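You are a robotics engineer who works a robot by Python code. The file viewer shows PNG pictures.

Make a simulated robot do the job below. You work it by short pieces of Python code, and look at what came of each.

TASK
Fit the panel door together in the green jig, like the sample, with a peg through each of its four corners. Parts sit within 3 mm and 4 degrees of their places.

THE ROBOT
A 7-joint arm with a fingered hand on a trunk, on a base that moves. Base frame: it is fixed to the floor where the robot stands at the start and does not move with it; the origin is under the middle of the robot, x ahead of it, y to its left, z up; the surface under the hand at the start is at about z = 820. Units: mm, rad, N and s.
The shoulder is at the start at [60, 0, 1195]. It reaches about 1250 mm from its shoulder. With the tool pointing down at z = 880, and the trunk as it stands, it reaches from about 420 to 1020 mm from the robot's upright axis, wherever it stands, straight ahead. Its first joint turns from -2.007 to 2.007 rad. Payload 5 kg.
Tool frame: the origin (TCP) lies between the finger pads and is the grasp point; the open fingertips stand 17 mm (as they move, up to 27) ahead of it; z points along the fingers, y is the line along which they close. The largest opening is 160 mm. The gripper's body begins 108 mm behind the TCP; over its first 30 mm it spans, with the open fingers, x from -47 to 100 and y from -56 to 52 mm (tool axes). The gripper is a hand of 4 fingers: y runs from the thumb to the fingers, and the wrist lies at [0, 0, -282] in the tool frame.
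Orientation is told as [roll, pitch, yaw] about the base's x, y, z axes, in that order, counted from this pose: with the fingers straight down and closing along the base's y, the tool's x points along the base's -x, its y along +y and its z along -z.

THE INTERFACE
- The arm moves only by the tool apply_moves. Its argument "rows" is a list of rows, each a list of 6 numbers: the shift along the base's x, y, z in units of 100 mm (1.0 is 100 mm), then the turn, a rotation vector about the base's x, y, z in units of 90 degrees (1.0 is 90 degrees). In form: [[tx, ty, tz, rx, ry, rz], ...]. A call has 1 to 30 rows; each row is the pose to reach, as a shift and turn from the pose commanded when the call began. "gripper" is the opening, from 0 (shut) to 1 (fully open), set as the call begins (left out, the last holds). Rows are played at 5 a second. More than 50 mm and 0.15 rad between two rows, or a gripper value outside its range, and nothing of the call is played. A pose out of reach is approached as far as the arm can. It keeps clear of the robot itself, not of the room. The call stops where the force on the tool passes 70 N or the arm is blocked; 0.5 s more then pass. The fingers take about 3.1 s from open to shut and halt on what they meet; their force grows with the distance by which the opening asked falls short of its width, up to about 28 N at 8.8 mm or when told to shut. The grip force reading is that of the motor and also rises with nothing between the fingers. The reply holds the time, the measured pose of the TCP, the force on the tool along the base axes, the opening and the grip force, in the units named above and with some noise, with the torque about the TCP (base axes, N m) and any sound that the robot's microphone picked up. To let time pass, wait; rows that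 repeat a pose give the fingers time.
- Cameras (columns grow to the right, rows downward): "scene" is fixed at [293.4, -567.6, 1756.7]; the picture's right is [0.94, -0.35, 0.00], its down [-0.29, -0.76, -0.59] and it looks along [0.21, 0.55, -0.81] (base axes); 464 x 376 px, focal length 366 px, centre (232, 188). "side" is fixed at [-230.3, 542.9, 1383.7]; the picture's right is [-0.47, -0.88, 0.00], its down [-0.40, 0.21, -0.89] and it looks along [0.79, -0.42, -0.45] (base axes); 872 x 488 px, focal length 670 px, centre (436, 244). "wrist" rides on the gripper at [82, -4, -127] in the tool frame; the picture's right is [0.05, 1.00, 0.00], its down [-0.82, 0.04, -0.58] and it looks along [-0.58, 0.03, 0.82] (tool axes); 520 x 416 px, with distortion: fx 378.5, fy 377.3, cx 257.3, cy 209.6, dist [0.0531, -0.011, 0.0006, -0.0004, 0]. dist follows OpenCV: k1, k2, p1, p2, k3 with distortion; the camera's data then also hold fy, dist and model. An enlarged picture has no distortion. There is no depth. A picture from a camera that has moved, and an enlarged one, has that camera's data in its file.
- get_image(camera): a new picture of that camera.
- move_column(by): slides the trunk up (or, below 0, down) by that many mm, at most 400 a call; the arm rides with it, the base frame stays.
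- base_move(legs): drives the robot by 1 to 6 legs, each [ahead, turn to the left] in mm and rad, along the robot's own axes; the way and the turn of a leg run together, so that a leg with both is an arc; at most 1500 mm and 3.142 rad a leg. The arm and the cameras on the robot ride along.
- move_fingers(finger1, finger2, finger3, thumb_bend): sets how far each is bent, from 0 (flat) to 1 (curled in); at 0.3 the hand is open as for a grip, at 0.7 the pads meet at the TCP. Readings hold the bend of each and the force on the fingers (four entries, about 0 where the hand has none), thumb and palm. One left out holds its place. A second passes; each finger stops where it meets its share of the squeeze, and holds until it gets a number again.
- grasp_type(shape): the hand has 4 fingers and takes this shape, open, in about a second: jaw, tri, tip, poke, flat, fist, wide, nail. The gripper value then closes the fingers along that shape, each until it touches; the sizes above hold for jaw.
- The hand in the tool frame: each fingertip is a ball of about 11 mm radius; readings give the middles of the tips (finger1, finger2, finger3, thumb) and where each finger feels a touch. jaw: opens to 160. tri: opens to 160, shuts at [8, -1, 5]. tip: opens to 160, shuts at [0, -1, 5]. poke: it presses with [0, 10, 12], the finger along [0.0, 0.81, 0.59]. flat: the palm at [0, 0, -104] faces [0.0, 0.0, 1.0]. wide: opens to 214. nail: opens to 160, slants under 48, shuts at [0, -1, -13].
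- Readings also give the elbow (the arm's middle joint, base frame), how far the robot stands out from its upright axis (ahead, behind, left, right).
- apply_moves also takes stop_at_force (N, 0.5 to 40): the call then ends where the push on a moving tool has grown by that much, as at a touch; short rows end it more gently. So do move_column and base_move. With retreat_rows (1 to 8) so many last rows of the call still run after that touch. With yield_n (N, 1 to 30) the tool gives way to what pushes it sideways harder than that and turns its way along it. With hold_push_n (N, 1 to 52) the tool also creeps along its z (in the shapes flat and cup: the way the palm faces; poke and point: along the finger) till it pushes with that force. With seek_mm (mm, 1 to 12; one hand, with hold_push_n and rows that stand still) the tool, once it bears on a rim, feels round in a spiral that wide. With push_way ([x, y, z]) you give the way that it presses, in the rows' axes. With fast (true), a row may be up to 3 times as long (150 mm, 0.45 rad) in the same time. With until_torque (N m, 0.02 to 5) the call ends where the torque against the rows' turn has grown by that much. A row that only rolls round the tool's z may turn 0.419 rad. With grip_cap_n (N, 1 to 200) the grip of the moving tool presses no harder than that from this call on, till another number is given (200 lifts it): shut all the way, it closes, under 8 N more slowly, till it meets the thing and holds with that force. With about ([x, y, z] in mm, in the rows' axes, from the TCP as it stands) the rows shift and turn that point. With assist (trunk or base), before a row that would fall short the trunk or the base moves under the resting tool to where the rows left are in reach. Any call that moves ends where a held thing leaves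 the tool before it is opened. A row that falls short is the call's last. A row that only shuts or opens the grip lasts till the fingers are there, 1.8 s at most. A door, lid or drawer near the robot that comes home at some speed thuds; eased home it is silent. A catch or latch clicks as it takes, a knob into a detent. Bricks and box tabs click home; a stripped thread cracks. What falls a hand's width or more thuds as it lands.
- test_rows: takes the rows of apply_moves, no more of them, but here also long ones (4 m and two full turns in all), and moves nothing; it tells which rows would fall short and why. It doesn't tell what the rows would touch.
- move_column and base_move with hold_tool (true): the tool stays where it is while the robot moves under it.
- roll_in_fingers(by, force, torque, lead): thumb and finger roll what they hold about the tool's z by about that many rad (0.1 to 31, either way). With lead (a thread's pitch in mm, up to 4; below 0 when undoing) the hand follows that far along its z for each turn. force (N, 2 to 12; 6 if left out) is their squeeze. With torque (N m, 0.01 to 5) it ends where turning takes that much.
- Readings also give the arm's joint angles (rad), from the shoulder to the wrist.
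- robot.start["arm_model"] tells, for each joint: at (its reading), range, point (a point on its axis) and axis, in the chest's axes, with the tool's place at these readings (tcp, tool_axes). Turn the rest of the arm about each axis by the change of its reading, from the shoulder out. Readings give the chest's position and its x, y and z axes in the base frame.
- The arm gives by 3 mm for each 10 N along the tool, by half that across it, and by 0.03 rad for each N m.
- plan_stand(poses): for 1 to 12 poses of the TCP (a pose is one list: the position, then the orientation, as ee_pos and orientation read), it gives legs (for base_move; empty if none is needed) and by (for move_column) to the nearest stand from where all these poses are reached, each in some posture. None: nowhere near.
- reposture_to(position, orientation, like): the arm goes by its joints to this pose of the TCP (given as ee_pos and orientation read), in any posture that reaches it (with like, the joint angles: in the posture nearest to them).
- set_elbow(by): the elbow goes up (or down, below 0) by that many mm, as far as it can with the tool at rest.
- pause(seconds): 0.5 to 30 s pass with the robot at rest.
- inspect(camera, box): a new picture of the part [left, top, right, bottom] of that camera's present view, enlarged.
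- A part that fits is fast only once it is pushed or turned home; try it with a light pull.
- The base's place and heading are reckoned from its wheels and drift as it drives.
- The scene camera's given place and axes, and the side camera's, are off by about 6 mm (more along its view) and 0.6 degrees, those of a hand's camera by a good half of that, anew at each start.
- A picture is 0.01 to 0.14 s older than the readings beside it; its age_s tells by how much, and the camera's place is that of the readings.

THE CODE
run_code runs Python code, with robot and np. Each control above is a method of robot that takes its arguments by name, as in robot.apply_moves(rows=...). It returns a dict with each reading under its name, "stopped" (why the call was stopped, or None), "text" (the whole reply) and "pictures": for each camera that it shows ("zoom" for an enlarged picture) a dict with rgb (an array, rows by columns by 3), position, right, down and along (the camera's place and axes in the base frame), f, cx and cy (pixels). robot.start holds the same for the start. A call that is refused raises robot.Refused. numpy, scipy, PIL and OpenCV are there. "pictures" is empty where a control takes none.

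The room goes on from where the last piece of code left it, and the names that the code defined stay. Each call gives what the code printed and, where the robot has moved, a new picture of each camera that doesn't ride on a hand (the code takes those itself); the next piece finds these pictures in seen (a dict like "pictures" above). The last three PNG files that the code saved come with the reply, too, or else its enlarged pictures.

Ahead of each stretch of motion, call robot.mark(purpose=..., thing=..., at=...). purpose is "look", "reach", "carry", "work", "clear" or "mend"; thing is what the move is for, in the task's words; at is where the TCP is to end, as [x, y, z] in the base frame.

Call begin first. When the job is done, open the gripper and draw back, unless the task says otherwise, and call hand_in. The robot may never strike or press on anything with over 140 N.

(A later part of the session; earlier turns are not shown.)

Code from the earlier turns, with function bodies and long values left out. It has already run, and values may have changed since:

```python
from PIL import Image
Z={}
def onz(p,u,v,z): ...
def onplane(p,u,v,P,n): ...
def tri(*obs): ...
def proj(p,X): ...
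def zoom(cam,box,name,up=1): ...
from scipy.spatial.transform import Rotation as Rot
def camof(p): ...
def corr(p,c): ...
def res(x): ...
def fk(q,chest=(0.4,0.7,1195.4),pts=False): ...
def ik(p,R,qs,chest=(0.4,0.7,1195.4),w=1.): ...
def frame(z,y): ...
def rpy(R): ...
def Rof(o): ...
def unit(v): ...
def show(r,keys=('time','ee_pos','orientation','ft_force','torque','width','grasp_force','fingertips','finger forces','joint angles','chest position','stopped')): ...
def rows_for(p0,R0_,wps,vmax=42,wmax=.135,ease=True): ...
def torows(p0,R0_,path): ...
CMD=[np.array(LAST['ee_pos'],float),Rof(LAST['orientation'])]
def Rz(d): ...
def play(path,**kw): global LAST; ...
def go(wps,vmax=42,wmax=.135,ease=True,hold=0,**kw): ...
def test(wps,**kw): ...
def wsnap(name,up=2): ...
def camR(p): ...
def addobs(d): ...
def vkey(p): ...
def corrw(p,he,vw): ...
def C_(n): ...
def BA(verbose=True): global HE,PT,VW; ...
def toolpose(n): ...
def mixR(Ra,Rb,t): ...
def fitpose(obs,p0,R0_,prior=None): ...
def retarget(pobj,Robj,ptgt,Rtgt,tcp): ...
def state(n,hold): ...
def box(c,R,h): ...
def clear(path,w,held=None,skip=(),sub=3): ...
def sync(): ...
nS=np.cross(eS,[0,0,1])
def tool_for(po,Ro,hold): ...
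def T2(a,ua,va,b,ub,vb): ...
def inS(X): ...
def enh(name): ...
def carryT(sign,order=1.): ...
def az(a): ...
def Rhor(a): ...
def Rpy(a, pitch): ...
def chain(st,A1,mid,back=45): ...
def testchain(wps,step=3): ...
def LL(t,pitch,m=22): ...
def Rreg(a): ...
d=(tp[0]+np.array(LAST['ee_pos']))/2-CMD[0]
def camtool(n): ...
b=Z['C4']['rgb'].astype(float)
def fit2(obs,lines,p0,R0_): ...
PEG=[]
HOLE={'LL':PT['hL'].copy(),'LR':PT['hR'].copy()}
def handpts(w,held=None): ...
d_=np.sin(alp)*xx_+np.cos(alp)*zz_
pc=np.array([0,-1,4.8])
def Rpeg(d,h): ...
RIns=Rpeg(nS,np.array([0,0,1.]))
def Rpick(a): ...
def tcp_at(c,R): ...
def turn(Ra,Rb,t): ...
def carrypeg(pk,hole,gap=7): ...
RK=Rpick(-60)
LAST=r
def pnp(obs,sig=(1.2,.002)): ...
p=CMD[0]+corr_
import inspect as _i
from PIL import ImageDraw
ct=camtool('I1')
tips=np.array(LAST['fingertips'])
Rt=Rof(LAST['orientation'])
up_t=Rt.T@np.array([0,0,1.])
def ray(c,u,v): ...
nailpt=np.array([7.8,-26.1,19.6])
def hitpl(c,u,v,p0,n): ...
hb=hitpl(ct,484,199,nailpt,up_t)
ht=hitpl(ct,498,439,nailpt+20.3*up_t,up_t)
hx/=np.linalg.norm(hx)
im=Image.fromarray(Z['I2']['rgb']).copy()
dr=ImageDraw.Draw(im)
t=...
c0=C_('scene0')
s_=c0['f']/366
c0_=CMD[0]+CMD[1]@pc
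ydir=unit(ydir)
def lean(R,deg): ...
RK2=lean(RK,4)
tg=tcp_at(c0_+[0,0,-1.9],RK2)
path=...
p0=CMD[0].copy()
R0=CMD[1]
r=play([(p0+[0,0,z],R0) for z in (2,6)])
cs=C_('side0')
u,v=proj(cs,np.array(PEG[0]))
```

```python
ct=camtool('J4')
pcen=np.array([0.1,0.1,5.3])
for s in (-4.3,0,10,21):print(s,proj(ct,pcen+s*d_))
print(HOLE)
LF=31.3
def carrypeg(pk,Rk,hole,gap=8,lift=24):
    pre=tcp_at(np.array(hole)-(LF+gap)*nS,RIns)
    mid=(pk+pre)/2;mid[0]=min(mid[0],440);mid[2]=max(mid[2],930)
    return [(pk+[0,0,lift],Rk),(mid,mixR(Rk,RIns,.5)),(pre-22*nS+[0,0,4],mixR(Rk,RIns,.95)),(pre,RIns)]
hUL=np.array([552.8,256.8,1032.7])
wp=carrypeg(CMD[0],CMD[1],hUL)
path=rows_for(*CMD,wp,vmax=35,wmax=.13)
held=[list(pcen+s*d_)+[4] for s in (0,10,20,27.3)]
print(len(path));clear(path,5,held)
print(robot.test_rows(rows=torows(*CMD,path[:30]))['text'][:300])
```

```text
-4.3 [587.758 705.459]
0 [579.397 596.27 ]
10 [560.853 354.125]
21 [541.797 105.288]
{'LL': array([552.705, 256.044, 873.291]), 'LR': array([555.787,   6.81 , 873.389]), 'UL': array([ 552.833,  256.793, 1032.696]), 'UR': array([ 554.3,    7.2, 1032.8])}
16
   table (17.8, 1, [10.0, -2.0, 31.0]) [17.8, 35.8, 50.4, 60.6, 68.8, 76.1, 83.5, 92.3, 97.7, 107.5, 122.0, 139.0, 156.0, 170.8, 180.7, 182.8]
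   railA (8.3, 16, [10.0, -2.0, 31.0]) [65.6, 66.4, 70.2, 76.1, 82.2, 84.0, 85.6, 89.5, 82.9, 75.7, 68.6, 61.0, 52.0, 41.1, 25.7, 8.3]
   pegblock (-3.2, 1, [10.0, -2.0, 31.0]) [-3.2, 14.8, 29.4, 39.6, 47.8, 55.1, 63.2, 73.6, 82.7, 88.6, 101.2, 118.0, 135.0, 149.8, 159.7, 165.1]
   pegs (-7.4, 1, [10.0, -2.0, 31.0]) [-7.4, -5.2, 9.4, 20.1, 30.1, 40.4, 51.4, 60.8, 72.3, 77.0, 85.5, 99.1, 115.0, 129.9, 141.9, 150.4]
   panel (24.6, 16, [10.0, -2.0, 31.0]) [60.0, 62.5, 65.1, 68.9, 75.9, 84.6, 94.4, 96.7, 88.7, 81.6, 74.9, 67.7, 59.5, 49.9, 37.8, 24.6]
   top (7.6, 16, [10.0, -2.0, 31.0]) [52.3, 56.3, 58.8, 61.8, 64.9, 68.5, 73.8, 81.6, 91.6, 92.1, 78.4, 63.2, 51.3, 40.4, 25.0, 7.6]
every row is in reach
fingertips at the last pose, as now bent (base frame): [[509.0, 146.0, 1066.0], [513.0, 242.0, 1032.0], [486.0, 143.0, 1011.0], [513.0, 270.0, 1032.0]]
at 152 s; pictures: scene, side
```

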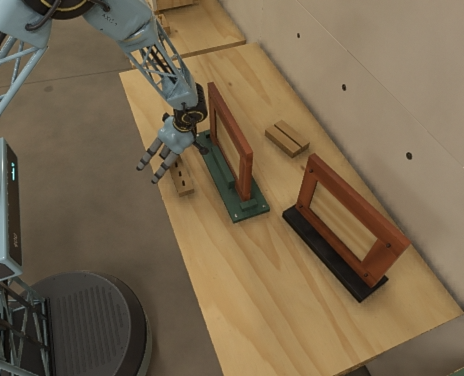

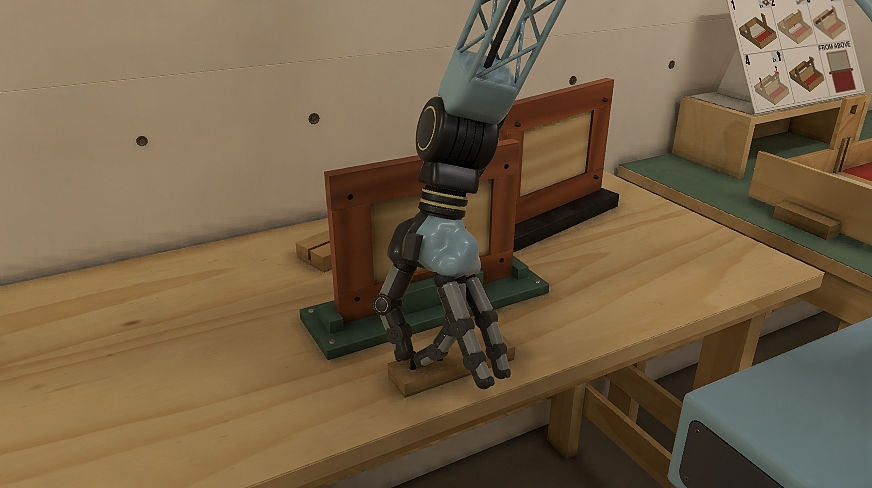

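```python
def carrypath(hole,gap=8,up=(8,18)):
    p0,R0=CMD[0].copy(),CMD[1]
    pa=[(p0+[0,0,z],R0) for z in up]
    wp=carrypeg(pa[-1][0],R0,hole,gap,lift=14)
    return pa+rows_for(*pa[-1],wp,vmax=35,wmax=.13)
path=carrypath(hUL)
robot.mark(purpose='carry',thing='first peg',at=[float(x) for x in path[-1][0]])
r=play(path)
print(r['text'])
wsnap('K0')
def zat(cam,X,name,hw=None,up=None):
    c=C_('side0' if cam=='side' else 'scene0');u,v=proj(c,np.array(X,float))
    if cam=='side':return zoom('side',[int(u-(hw or 50)),int(v-(hw or 50)*.56),int(u+(hw or 50)),int(v+(hw or 50)*.56)],name,up or 1)
    return zoom('scene',[int(u-(hw or 25)),int(v-(hw or 25)*.8),int(u+(hw or 25)),int(v+(hw or 25)*.8)],name,up or 2)
zat('scene',hUL-[15,0,0],'K1');zat('side',hUL-[15,0,0],'K2');
```

```text
time: 156.3; ee_pos: [507.8, 256.1, 1030.9]; orientation: [0.071, 1.188, -3.135]; ft_force: [-0.1, 0.4, -0.3]; torque: [0.02, 0.03, 0.04]; width: 3.4; grasp_force: 2.8; fingertips: [[29.6, 102.2, 0.8], [-0.2, 12.5, 5.4], [-30.6, 106.9, -1.3], [0.7, -14.7, 3.6]]; finger forces: [0.0, 3.7, 0.1, 0.0, 3.7, 0.1]; joint angles: [-1.604, 1.133, -1.145, 2.332, 0.223, -0.525, 2.567]; chest position: [-173.3, -0.6, 1199.1]; stopped: None
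time: 156.3
ee_pos: [507.8, 256.1, 1030.9]
orientation: [0.071, 1.188, -3.135]
ft_force: [-0.1, 0.4, -0.3]
torque: [0.02, 0.03, 0.04]
width: 3.4
grasp_force: 2.8
shape: tip
bend: [0.21, 0.69, 0.15, 0.69]
finger forces: [0.0, 3.7, 0.1, 0.0, 3.7, 0.1]
fingertips: [[29.6, 102.2, 0.8], [-0.2, 12.5, 5.4], [-30.6, 106.9, -1.3], [0.7, -14.7, 3.6]]
touch: [-, [-0.2, 4.3, 6.3], -, [-0.2, -4.2, 5.0]]
joint angles: [-1.604, 1.133, -1.145, 2.332, 0.223, -0.525, 2.567]
elbow: [-88.6, 458.6, 1396.6]
joints allow a turn about the tool's z of: [2.967, -2.269]
trunk travel left (down, up): [-554.0, 436.0]
robot x, y, heading: [-173.1, -4.3, -0.005]
stands out: [708.0, 310.0, 554.0, 350.0]
chest position: [-173.3, -0.6, 1199.1]
chest axes: [[1.0, -0.0029, -0.0002], [0.0029, 1.0, -0.0001], [0.0002, 0.0001, 1.0]]
at 156 s; pictures: scene, side, K0.png, K1.png, K2.png
```

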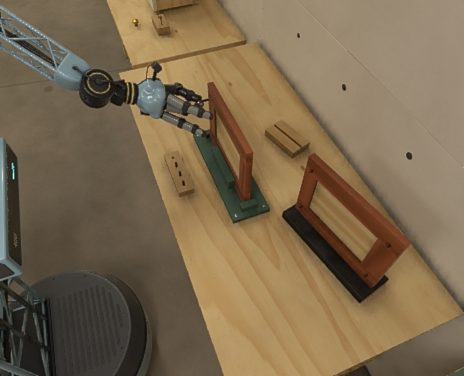

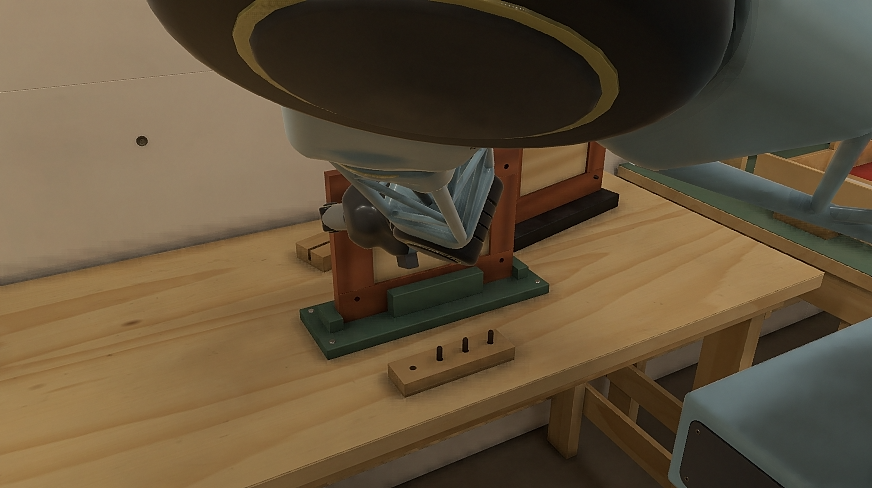

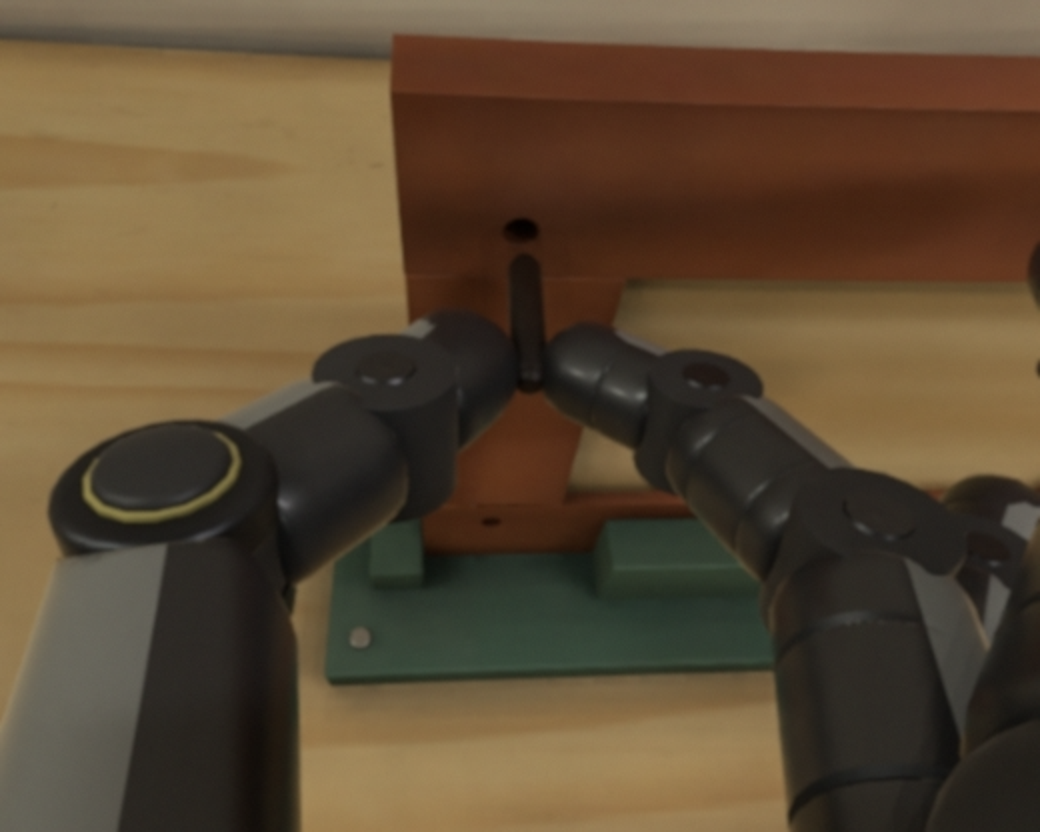

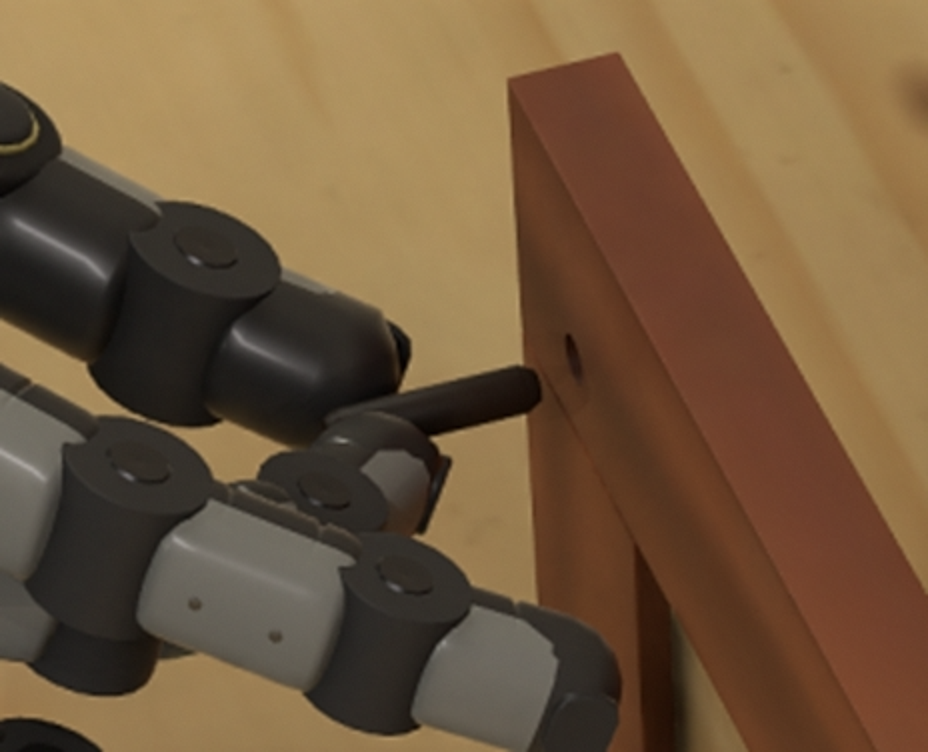

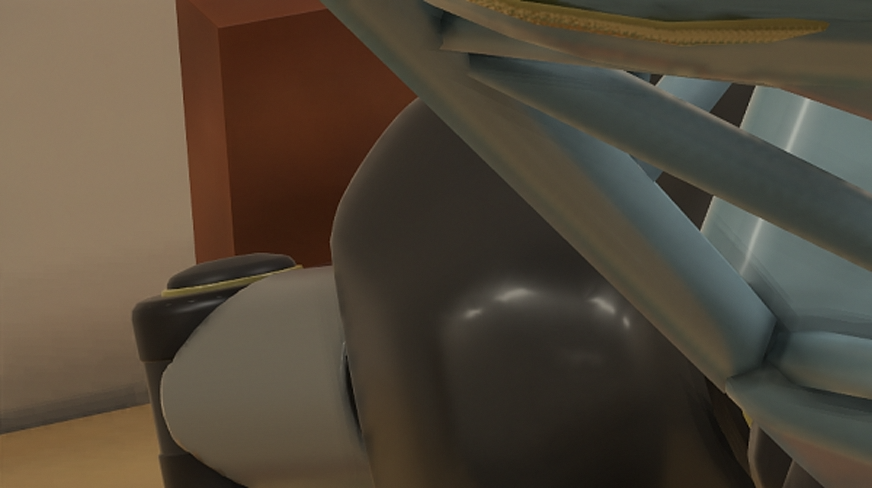

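```python
zoom('wrist',[205,100,325,200],'K3',2);zat('scene',hUL-[12,0,0],'K4',hw=12);
```

```text
at 156 s; pictures: K3.png, K4.png
```

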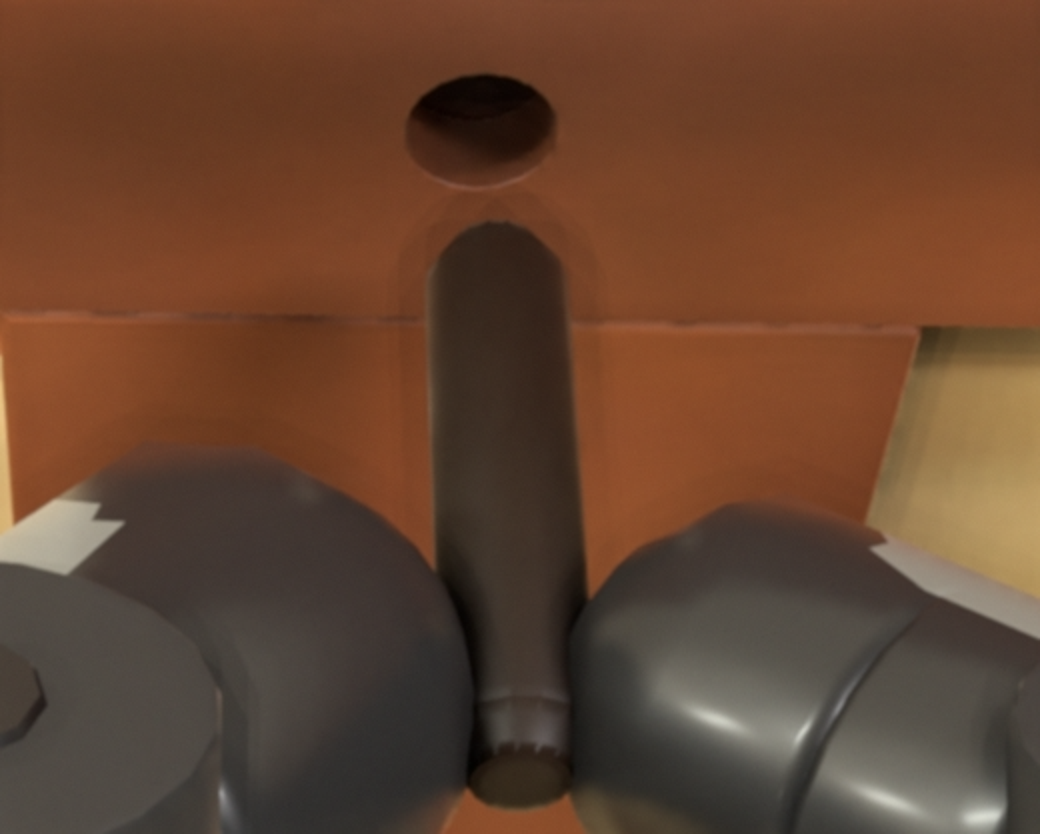

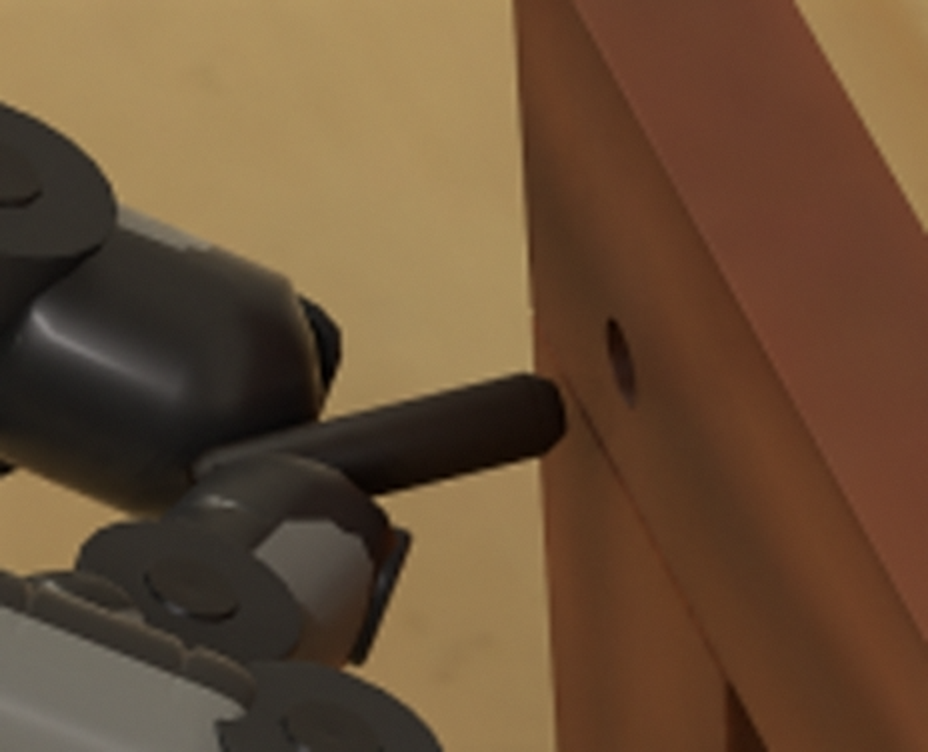

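```python
def pegaxis(views):
    """views: [(name,[(u,v),(u,v)] edge A,[(u,v),(u,v)] edge B)] -> point,dir of the axis"""
    N=[];D=[]
    for n,A,B in views:
        c=C_(n);ns=[]
        for E in (A,B):
            m=unit(np.cross(ray(c,*E[0]),ray(c,*E[1])));ns.append(m)
        if ns[0]@ns[1]<0:ns[1]=-ns[1]
        m=unit(ns[0]+ns[1]);N.append(m);D.append(m@c['position'])
    d=unit(np.cross(N[0],N[1]));d=d*np.sign(d[0])
    p=np.linalg.solve(np.array([N[0],N[1],[1,0,0.]]),np.r_[D,540.])
    return p,d
h=T2('K3',481,131,'K4',622,363);print('hole',h)
t=T2('K3',497,251,'K4',555,410);print('tip',t)
p,d=pegaxis([('K3',[(429,280),(436,560)],[(563,275),(586,580)]),('K4',[(240,446),(520,374)],[(385,492),(540,458)])])
print(p,d,np.degrees(np.arctan2(d[1],d[0])),np.degrees(np.arcsin(d[2])))
print(CMD[0],CMD[0]+CMD[1]@pcen,CMD[0]+CMD[1]@(pcen+LF*d_))
b=T2('K3',521,779,'K4',205,485);print('back',b)
```

```text
Traceback (most recent call last):
  File "code121", line 13, in <module>
    h=T2('K3',481,131,'K4',622,363);print('hole',h)
  File "code45", line 2, in T2
    def T2(a,ua,va,b,ub,vb):return tri((C_(a),ua,va),(C_(b),ub,vb))
                                   ~~~^^^^^^^^^^^^^^^^^^^^^^^^^^^^^
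  File "code4", line 19, in tri
    o,d=ray(p,u,v);M=np.eye(3)-np.outer(d,d);A+=M;b+=M@o;rs.append((o,M))
    ^^^
ValueError: too many values to unpack (expected 2)
at 156 s; pictures: none, as the robot has not moved
```

```python
import linecache,re,ast
rayd=ray
defs=[]
for k in range(1,119):
    src=''.join(linecache.getlines('code%d'%k))
    if 'def ray(' in src:
        for node in ast.parse(src).body:
            if isinstance(node,ast.FunctionDef) and node.name=='ray':defs.append((k,ast.get_source_segment(src,node)))
for k,s_ in defs:print(k,s_)
```

```text
4 def ray(p,u,v):
    if 'dist' in p and p.get('dist') is not None:
        K=np.array([[p['f'],0,p['cx']],[0,p.get('fy',p['f']),p['cy']],[0,0,1]])
        x,y=cv2.undistortPoints(np.array([[[u,v]]],float),K,np.array(p['dist'],float))[0,0]
    else:
        x=(u-p['cx'])/p['f'];y=(v-p['cy'])/p.get('fy',p['f'])
    d=np.array(p['along'])+x*np.array(p['right'])+y*np.array(p['down'])
    return np.array(p['position'],float),d/np.linalg.norm(d)
115 def ray(c,u,v):
    d=c['along']+c['right']*(u-c['cx'])/c['f']+c['down']*(v-c['cy'])/c.get('fy',c['f']);return d/np.linalg.norm(d)
at 156 s; pictures: none, as the robot has not moved
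```

```python
exec(defs[0][1])
def hitpl(c,u,v,p0,n):
    o,d=ray(c,u,v);return o+d*((p0-o)@n)/(d@n)
def pegaxis(views):
    N=[];D=[]
    for n,A,B in views:
        c=C_(n);ns=[unit(np.cross(ray(c,*E[0])[1],ray(c,*E[1])[1])) for E in (A,B)]
        if ns[0]@ns[1]<0:ns[1]=-ns[1]
        m=unit(ns[0]+ns[1]);N.append(m);D.append(m@c['position'])
    d=unit(np.cross(N[0],N[1]));d=d*np.sign(d[0])
    p=np.linalg.solve(np.array([N[0],N[1],[1,0,0.]]),np.r_[D,540.])
    return p,d
hh=T2('K3',481,131,'K4',622,363);print('hole',hh)
tt=T2('K3',497,251,'K4',555,410);print('tip',tt)
pa_,da_=pegaxis([('K3',[(429,280),(436,560)],[(563,275),(586,580)]),('K4',[(240,446),(520,374)],[(385,492),(540,458)])])
print(pa_,da_,np.degrees(np.arctan2(da_[1],da_[0])),np.degrees(np.arcsin(da_[2])))
print(CMD[0],CMD[0]+CMD[1]@pcen,CMD[0]+CMD[1]@(pcen+LF*d_))
print('back',T2('K3',521,779,'K4',205,485))
```

```text
hole (array([ 553. ,  256.8, 1032.2]), [0.9, 0.9])
tip (array([ 546.1,  255.9, 1029.7]), [0.6, 0.6])
[ 540.     255.99  1030.243] [ 1.    -0.01  -0.001] -0.5842717410984369 -0.07872510716093675
[ 509.002  255.621 1034.522] [ 513.937  255.169 1032.638] [ 545.235  255.568 1032.638]
back (array([ 511.3,  256.6, 1029.8]), [1.6, 1.6])
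at 156 s; pictures: none, as the robot has not moved
```

```python
def feed(off,gap,depth=13.0,f=3.0):
    p0,R0=CMD[0].copy(),CMD[1];off=np.array(off,float)
    ss=[gap*.25,gap*.55,gap*.85];ws=[.7,1,1]
    path=[(p0+w*off+s*nS,R0) for s,w in zip(ss,ws)]
    n=int(np.ceil((gap*.15+depth)/3));path+=[(p0+off+(gap*.85+(gap*.15+depth)*(i+1)/n)*nS,R0) for i in range(n)]
    return path
path=feed([0,.85,2.3],6.9)
robot.mark(purpose='work',thing='first peg',at=[float(x) for x in path[-1][0]])
r=play(path,stop_at_force=3.0)
print(r['text'])
zoom('wrist',[205,100,325,200],'K5',2);zat('scene',hUL-[12,0,0],'K6',hw=12);
```

```text
time: 158.3; ee_pos: [529.7, 258.1, 1036.6]; orientation: [0.074, 1.189, -3.137]; ft_force: [0.2, -0.7, -0.6]; torque: [-0.01, -0.01, 0.02]; width: 3.7; grasp_force: 3.3; fingertips: [[30.3, 110.2, -3.9], [-0.2, 12.5, 5.4], [-30.7, 112.0, -4.4], [0.7, -14.7, 3.6]]; finger forces: [0.0, 3.6, 0.0, 0.1, 3.1, 0.0]; joint angles: [-1.566, 1.124, -1.143, 2.292, 0.213, -0.513, 2.55]; chest position: [-173.4, -0.5, 1199.1]; stopped: None
time: 158.3
ee_pos: [529.7, 258.1, 1036.6]
orientation: [0.074, 1.189, -3.137]
ft_force: [0.2, -0.7, -0.6]
torque: [-0.01, -0.01, 0.02]
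width: 3.7
grasp_force: 3.3
shape: tip
bend: [0.15, 0.69, 0.11, 0.69]
finger forces: [0.0, 3.6, 0.0, 0.1, 3.1, 0.0]
fingertips: [[30.3, 110.2, -3.9], [-0.2, 12.5, 5.4], [-30.7, 112.0, -4.4], [0.7, -14.7, 3.6]]
touch: [-, [0.2, 4.0, 6.6], -, [0.2, -4.0, 5.2]]
joint angles: [-1.566, 1.124, -1.143, 2.292, 0.213, -0.513, 2.55]
elbow: [-71.4, 458.1, 1398.3]
joints allow a turn about the tool's z of: [3.142, -2.269]
trunk travel left (down, up): [-554.0, 436.0]
robot x, y, heading: [-173.1, -4.3, -0.005]
stands out: [729.0, 310.0, 552.0, 350.0]
chest position: [-173.4, -0.5, 1199.1]
chest axes: [[1.0, -0.0031, 0.0], [0.0031, 1.0, -0.0003], [0.0, 0.0003, 1.0]]
at 158 s; pictures: scene, side, K5.png, K6.png
```

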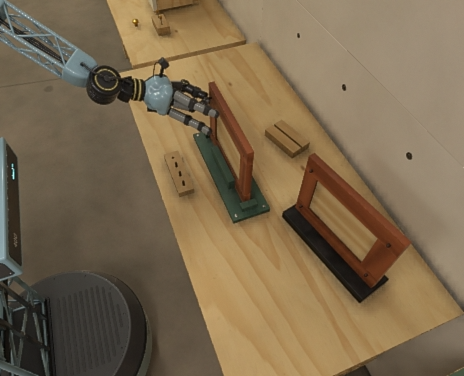

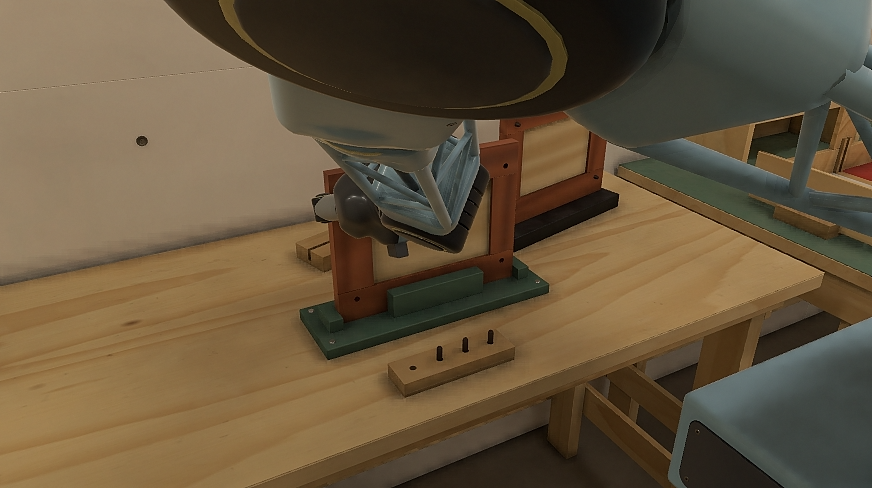

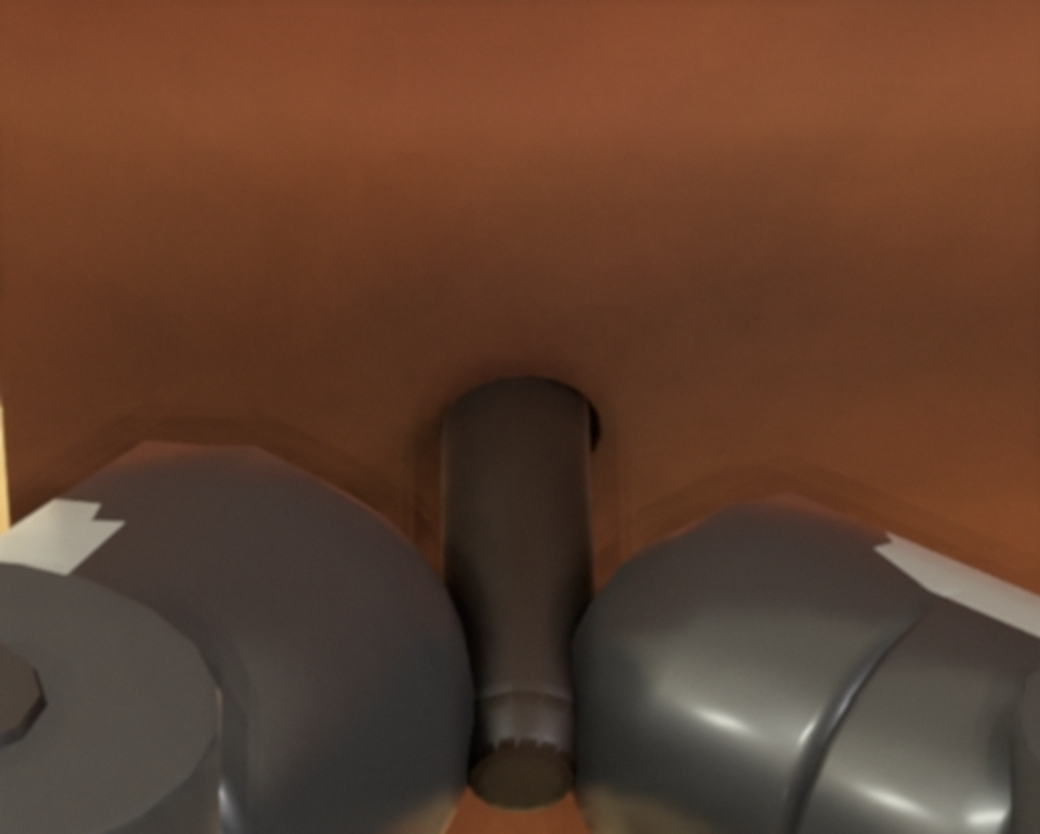

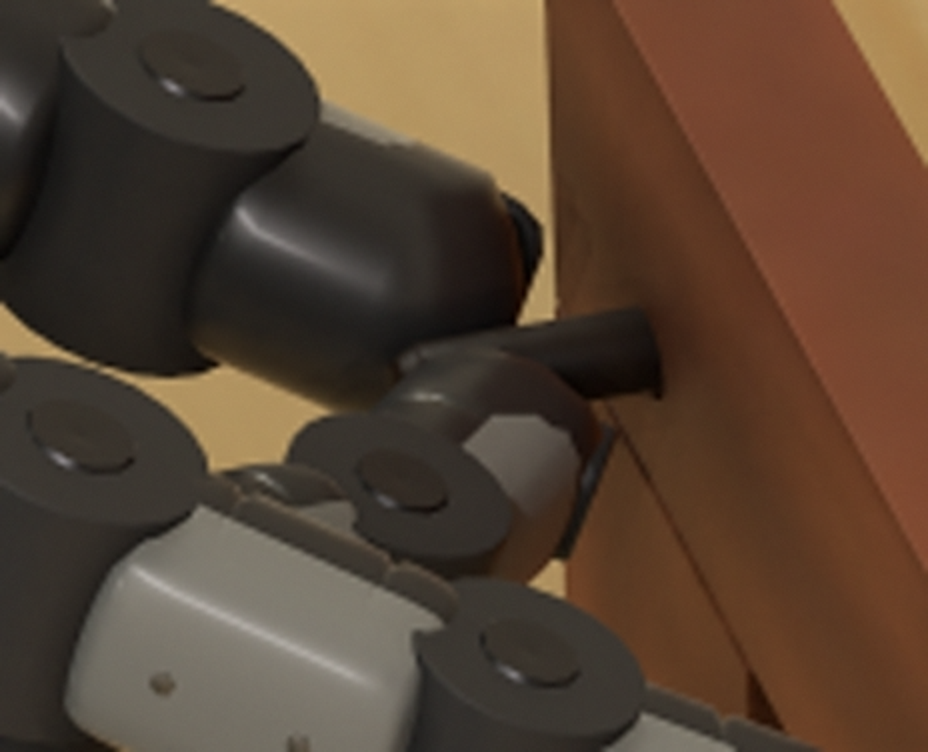

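```python
hh=T2('K5',521,432,'K6',648,353);print('hole',hh)
bb=T2('K5',521,777,'K6',410,372);print('back',bb)
pa_,da_=pegaxis([('K5',[(441,440),(445,560)],[(588,420),(594,580)]),('K6',[(440,340),(635,309)],[(590,398),(655,391)])])
print(pa_,da_,np.degrees(np.arctan2(da_[1],da_[0])),np.degrees(np.arcsin(da_[2])))
print(CMD[0],CMD[0]+CMD[1]@pcen)
r=robot.inspect(camera='wrist',box=[205,100,325,200]);print(r['text'][:300])
```

```text
hole (array([ 555.8,  255.7, 1034.5]), [0.1, 0.1])
back (array([ 532.5,  257.4, 1036.9]), [0.9, 0.9])
[ 540.     256.67  1036.136] [ 0.994 -0.038 -0.102] -2.176588720580184 -5.849294887714942
[ 528.9    256.725 1036.822] [ 533.836  256.272 1034.938]
4.18 times; it has an f, cx and cy of its own
at 158 s; pictures: 343_zoom.png
```

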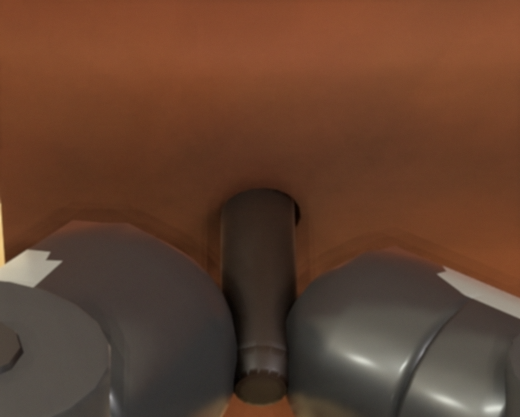

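```python
p0,R0=CMD[0].copy(),CMD[1]
p1=p0+np.array([2.5,-.6,-1.9])
robot.mark(purpose='work',thing='first peg',at=[float(x) for x in p1])
r=play([(p0+(p1-p0)*np.array([.4,.7,.7]),R0),(p1,R0)],stop_at_force=3.0)
def behind(side=13.3,back=19.5,dz=-.6):
    p0,R0=CMD[0].copy(),CMD[1];sd=-np.array([-nS[1],nS[0],0])
    return [(p0,R0),(p0-back*.45*nS,R0),(p0-back*.92*nS+sd*side*.2,R0),(p0-back*nS+sd*side*.75+[0,0,dz],R0),(p0-back*nS+sd*side+[0,0,dz],R0)]
path=behind()
robot.mark(purpose='reach',thing='first peg',at=[float(x) for x in path[-1][0]])
r=play(path,gripper=.09)
print(r['text'])
zoom('wrist',[205,90,325,190],'K7',2);zat('scene',hUL-[12,0,0],'K8',hw=12);
```

```text
time: 159.1; ee_pos: [531.0, 255.8, 1033.3]; orientation: [0.074, 1.189, -3.135]; ft_force: [0.8, 0.5, 0.3]; torque: [-0.01, -0.02, 0.0]; width: 3.7; grasp_force: 2.7; fingertips: [[30.3, 110.2, -3.9], [-0.2, 12.5, 5.4], [-30.7, 112.0, -4.4], [0.7, -14.7, 3.6]]; finger forces: [0.1, 3.5, 0.0, 0.0, 3.5, 0.0]; joint angles: [-1.559, 1.127, -1.138, 2.288, 0.215, -0.518, 2.55]; chest position: [-173.3, -0.5, 1199.1]; stopped: None
time: 161.4; ee_pos: [514.3, 242.4, 1033.0]; orientation: [0.072, 1.19, -3.136]; ft_force: [-0.4, -0.6, 0.2]; torque: [0.03, -0.01, -0.01]; width: 12.7; grasp_force: 0.2; fingertips: [[30.0, 126.1, -15.2], [-0.1, 17.2, 8.0], [-30.1, 124.2, -14.1], [0.3, -19.9, 5.2]]; finger forces: [0.0, 0.0, 0.0, 0.0, 0.0, 0.0]; joint angles: [-1.574, 1.119, -1.14, 2.344, 0.211, -0.559, 2.557]; chest position: [-173.3, -0.5, 1199.2]; stopped: None
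time: 161.4
ee_pos: [514.3, 242.4, 1033.0]
orientation: [0.072, 1.19, -3.136]
ft_force: [-0.4, -0.6, 0.2]
torque: [0.03, -0.01, -0.01]
width: 12.7
grasp_force: 0.2
shape: tip
bend: [0.01, 0.66, 0.02, 0.67]
finger forces: [0.0, 0.0, 0.0, 0.0, 0.0, 0.0]
fingertips: [[30.0, 126.1, -15.2], [-0.1, 17.2, 8.0], [-30.1, 124.2, -14.1], [0.3, -19.9, 5.2]]
joint angles: [-1.574, 1.119, -1.14, 2.344, 0.211, -0.559, 2.557]
elbow: [-73.3, 456.9, 1403.5]
joints allow a turn about the tool's z of: [3.142, -2.094]
trunk travel left (down, up): [-554.0, 436.0]
robot x, y, heading: [-173.0, -4.3, -0.005]
stands out: [713.0, 310.0, 552.0, 350.0]
chest position: [-173.3, -0.5, 1199.2]
chest axes: [[1.0, -0.0031, -0.0001], [0.0031, 1.0, -0.0002], [0.0001, 0.0002, 1.0]]
at 161 s; pictures: scene, side, K7.png, K8.png
```

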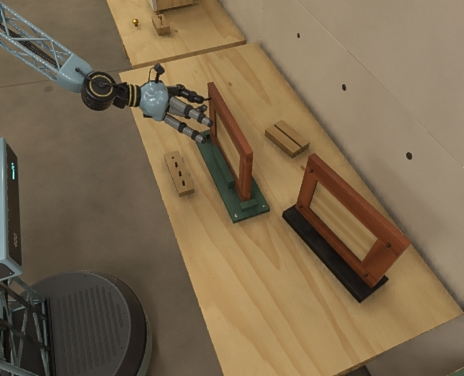

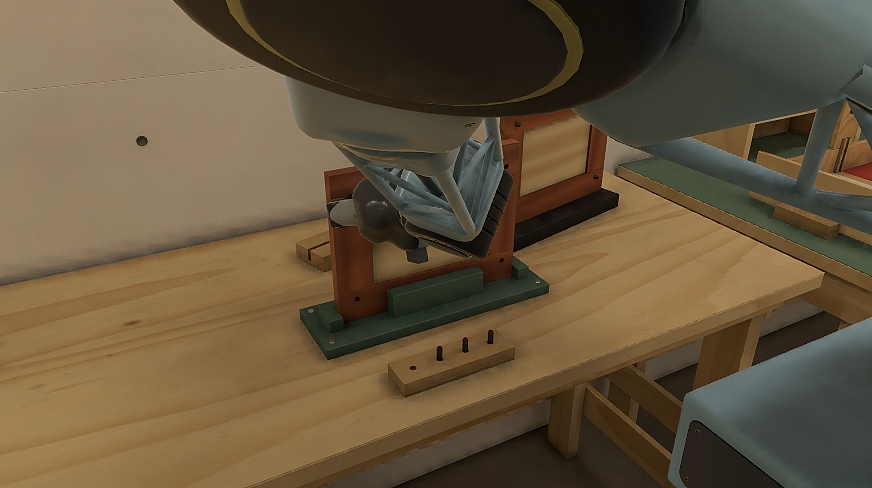

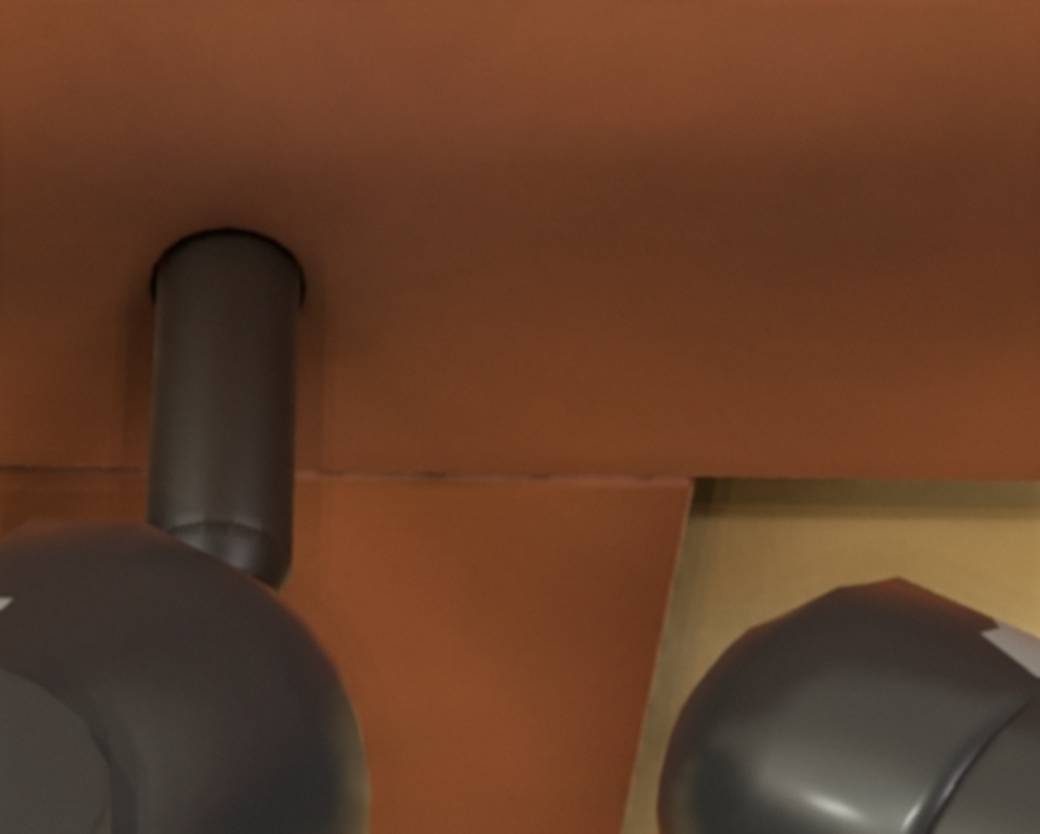

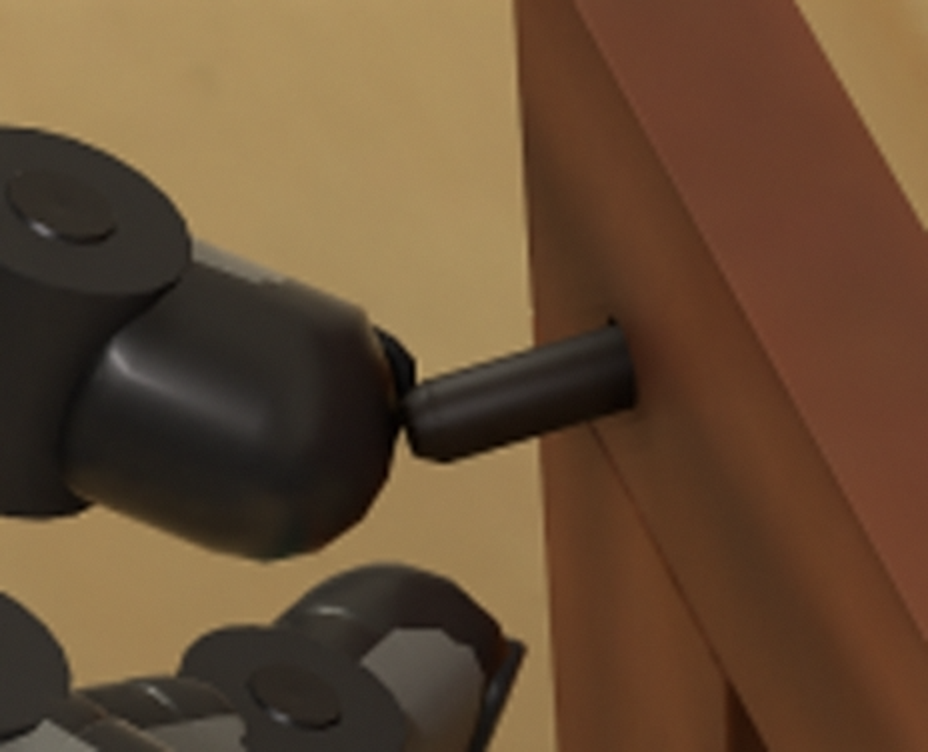

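```python
c=C_('K8')
hU=np.array([553.0,256.8,1032.2])
def along(c,hole,u,v):
    """how far a point on the hole's axis, seen at (u,v), stands out from 'hole'"""
    ss=np.arange(-12,45,.05);P=np.array([proj(c,hole-s*nS) for s in ss]);e=np.linalg.norm(P-[u,v],axis=1);j=e.argmin();return round(ss[j],2),round(e[j],1)
print(along(c,hU,622,363),along(c,hU,413,424))
Rt=Rof(LAST['orientation']);th=np.array(LAST['ee_pos'])+Rt@np.array(LAST['fingertips'][3]);print(th,CMD[0]+CMD[1]@np.array(LAST['fingertips'][3]),proj(c,th),12.9*c['f']/np.linalg.norm(th-c['position']))
cw=C_('K7');print(proj(cw,hU),proj(cw,th))
```

```text
(np.float64(-0.65), np.float64(6.6)) (np.float64(20.15), np.float64(0.7))
[ 512.915  222.771 1027.008] [ 518.19   262.088 1032.073] [326.36  748.836] 137.59190147879966
[208.813 273.608] [875.841 928.84 ]
at 161 s; pictures: none, as the robot has not moved
```

```python
import types
def gl(co):
    import dis
    s={i.argval for i in dis.get_instructions(co) if i.opname=='LOAD_GLOBAL'}
    for c_ in co.co_consts:
        if isinstance(c_,types.CodeType):s|=gl(c_)
    return s
used={}
for n,f in list(globals().items()):
    if isinstance(f,types.FunctionType) and f.__code__.co_filename.startswith('code'):
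        for g in gl(f.__code__):used.setdefault(g,[]).append(n)
ks=[k for k in range(1,200) if linecache.getlines('code%d'%k)];print(ks[-16:])
for k in ks:
    if k<113:continue
    tree=ast.parse(''.join(linecache.getlines('code%d'%k)));names=set()
    for node in tree.body:
        if isinstance(node,ast.FunctionDef):names.add(node.name);continue
        for x in ast.walk(node):
            if isinstance(x,ast.Name) and isinstance(x.ctx,ast.Store):names.add(x.id)
    print(k,{n:used[n] for n in names if n in used})
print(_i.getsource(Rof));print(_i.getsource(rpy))
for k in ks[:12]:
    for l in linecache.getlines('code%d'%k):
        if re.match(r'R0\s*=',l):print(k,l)
```

```text
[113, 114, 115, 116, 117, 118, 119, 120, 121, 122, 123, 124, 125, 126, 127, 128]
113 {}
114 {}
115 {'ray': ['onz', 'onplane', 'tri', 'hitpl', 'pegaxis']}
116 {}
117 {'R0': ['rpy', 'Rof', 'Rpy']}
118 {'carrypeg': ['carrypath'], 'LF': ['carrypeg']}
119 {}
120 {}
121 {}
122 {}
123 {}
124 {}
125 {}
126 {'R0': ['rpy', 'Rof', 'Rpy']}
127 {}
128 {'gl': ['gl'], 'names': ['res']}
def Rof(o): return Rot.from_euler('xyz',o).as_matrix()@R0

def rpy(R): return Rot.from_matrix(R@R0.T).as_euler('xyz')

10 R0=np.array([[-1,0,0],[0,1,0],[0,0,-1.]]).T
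at 161 s; pictures: none, as the robot has not moved
```

```python
R0=np.diag([-1.,1,-1])
Rt=Rof(LAST['orientation']);print(Rot.from_matrix(Rt@CMD[1].T).magnitude())
th=np.array(LAST['ee_pos'])+Rt@np.array(LAST['fingertips'][3]);print(th,CMD[0]+CMD[1]@np.array(LAST['fingertips'][3]))
im=Image.fromarray(Z['K8']['rgb']).copy();dr=ImageDraw.Draw(im)
u,v=proj(c,th);rr=12.7*c['f']/((th-c['position'])@c['along']);dr.ellipse([u-rr,v-rr,u+rr,v+rr],outline=(255,0,0));im.save('o1.png')
```

```text
0.004149670385459096
[ 520.447  261.909 1030.819] [ 518.19   262.088 1032.073]
at 161 s; pictures: o1.png
```

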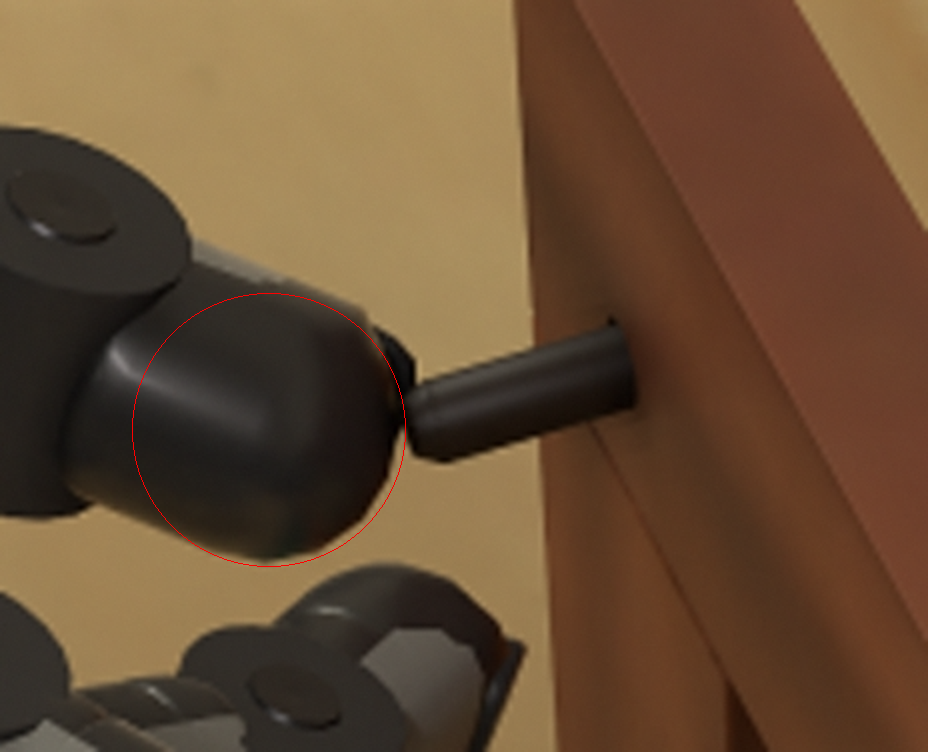

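```python
def push(dist,off=(0,0,0),f=8.0):
    pA,RA=CMD[0].copy(),CMD[1];n=int(np.ceil(dist/3.5));off=np.array(off,float)
    path=[(pA+off*min(1,(i+1)/2)+dist*(i+1)/n*nS,RA) for i in range(n)]
    return play(path,stop_at_force=f)
robot.mark(purpose='work',thing='first peg',at=[float(x) for x in CMD[0]+14.6*nS])
r=push(14.6,(0,0,.3))
print(r['touch'] if 'touch' in r else r['text'])
zoom('wrist',[205,90,325,190],'K9',2);zat('scene',hUL+[4,0,0],'KA',hw=12);
```

```text
time: 162.9; ee_pos: [526.6, 243.2, 1033.6]; orientation: [0.074, 1.189, -3.133]; ft_force: [-0.2, -0.5, -0.1]; torque: [-0.02, 0.0, 0.01]; width: 12.7; grasp_force: 0.1; fingertips: [[30.0, 126.1, -15.2], [-0.1, 17.2, 8.0], [-29.4, 125.0, -15.5], [0.3, -19.9, 5.2]]; finger forces: [0.1, 0.0, 0.0, 0.0, 0.1, 0.0]; joint angles: [-1.55, 1.124, -1.14, 2.316, 0.194, -0.552, 2.562]; chest position: [-174.1, 0.1, 1198.7]; stopped: None
time: 162.9
ee_pos: [526.6, 243.2, 1033.6]
orientation: [0.074, 1.189, -3.133]
ft_force: [-0.2, -0.5, -0.1]
torque: [-0.02, 0.0, 0.01]
width: 12.7
grasp_force: 0.1
shape: tip
bend: [0.01, 0.66, 0.01, 0.67]
finger forces: [0.1, 0.0, 0.0, 0.0, 0.1, 0.0]
fingertips: [[30.0, 126.1, -15.2], [-0.1, 17.2, 8.0], [-29.4, 125.0, -15.5], [0.3, -19.9, 5.2]]
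joint angles: [-1.55, 1.124, -1.14, 2.316, 0.194, -0.552, 2.562]
elbow: [-64.7, 454.2, 1397.1]
joints allow a turn about the tool's z of: [3.142, -2.094]
trunk travel left (down, up): [-554.0, 436.0]
robot x, y, heading: [-173.1, -4.3, -0.005]
stands out: [726.0, 310.0, 552.0, 350.0]
chest position: [-174.1, 0.1, 1198.7]
chest axes: [[1.0, -0.0031, 0.0], [0.0031, 1.0, -0.0004], [0.0, 0.0004, 1.0]]
at 163 s; pictures: scene, side, K9.png, KA.png
```

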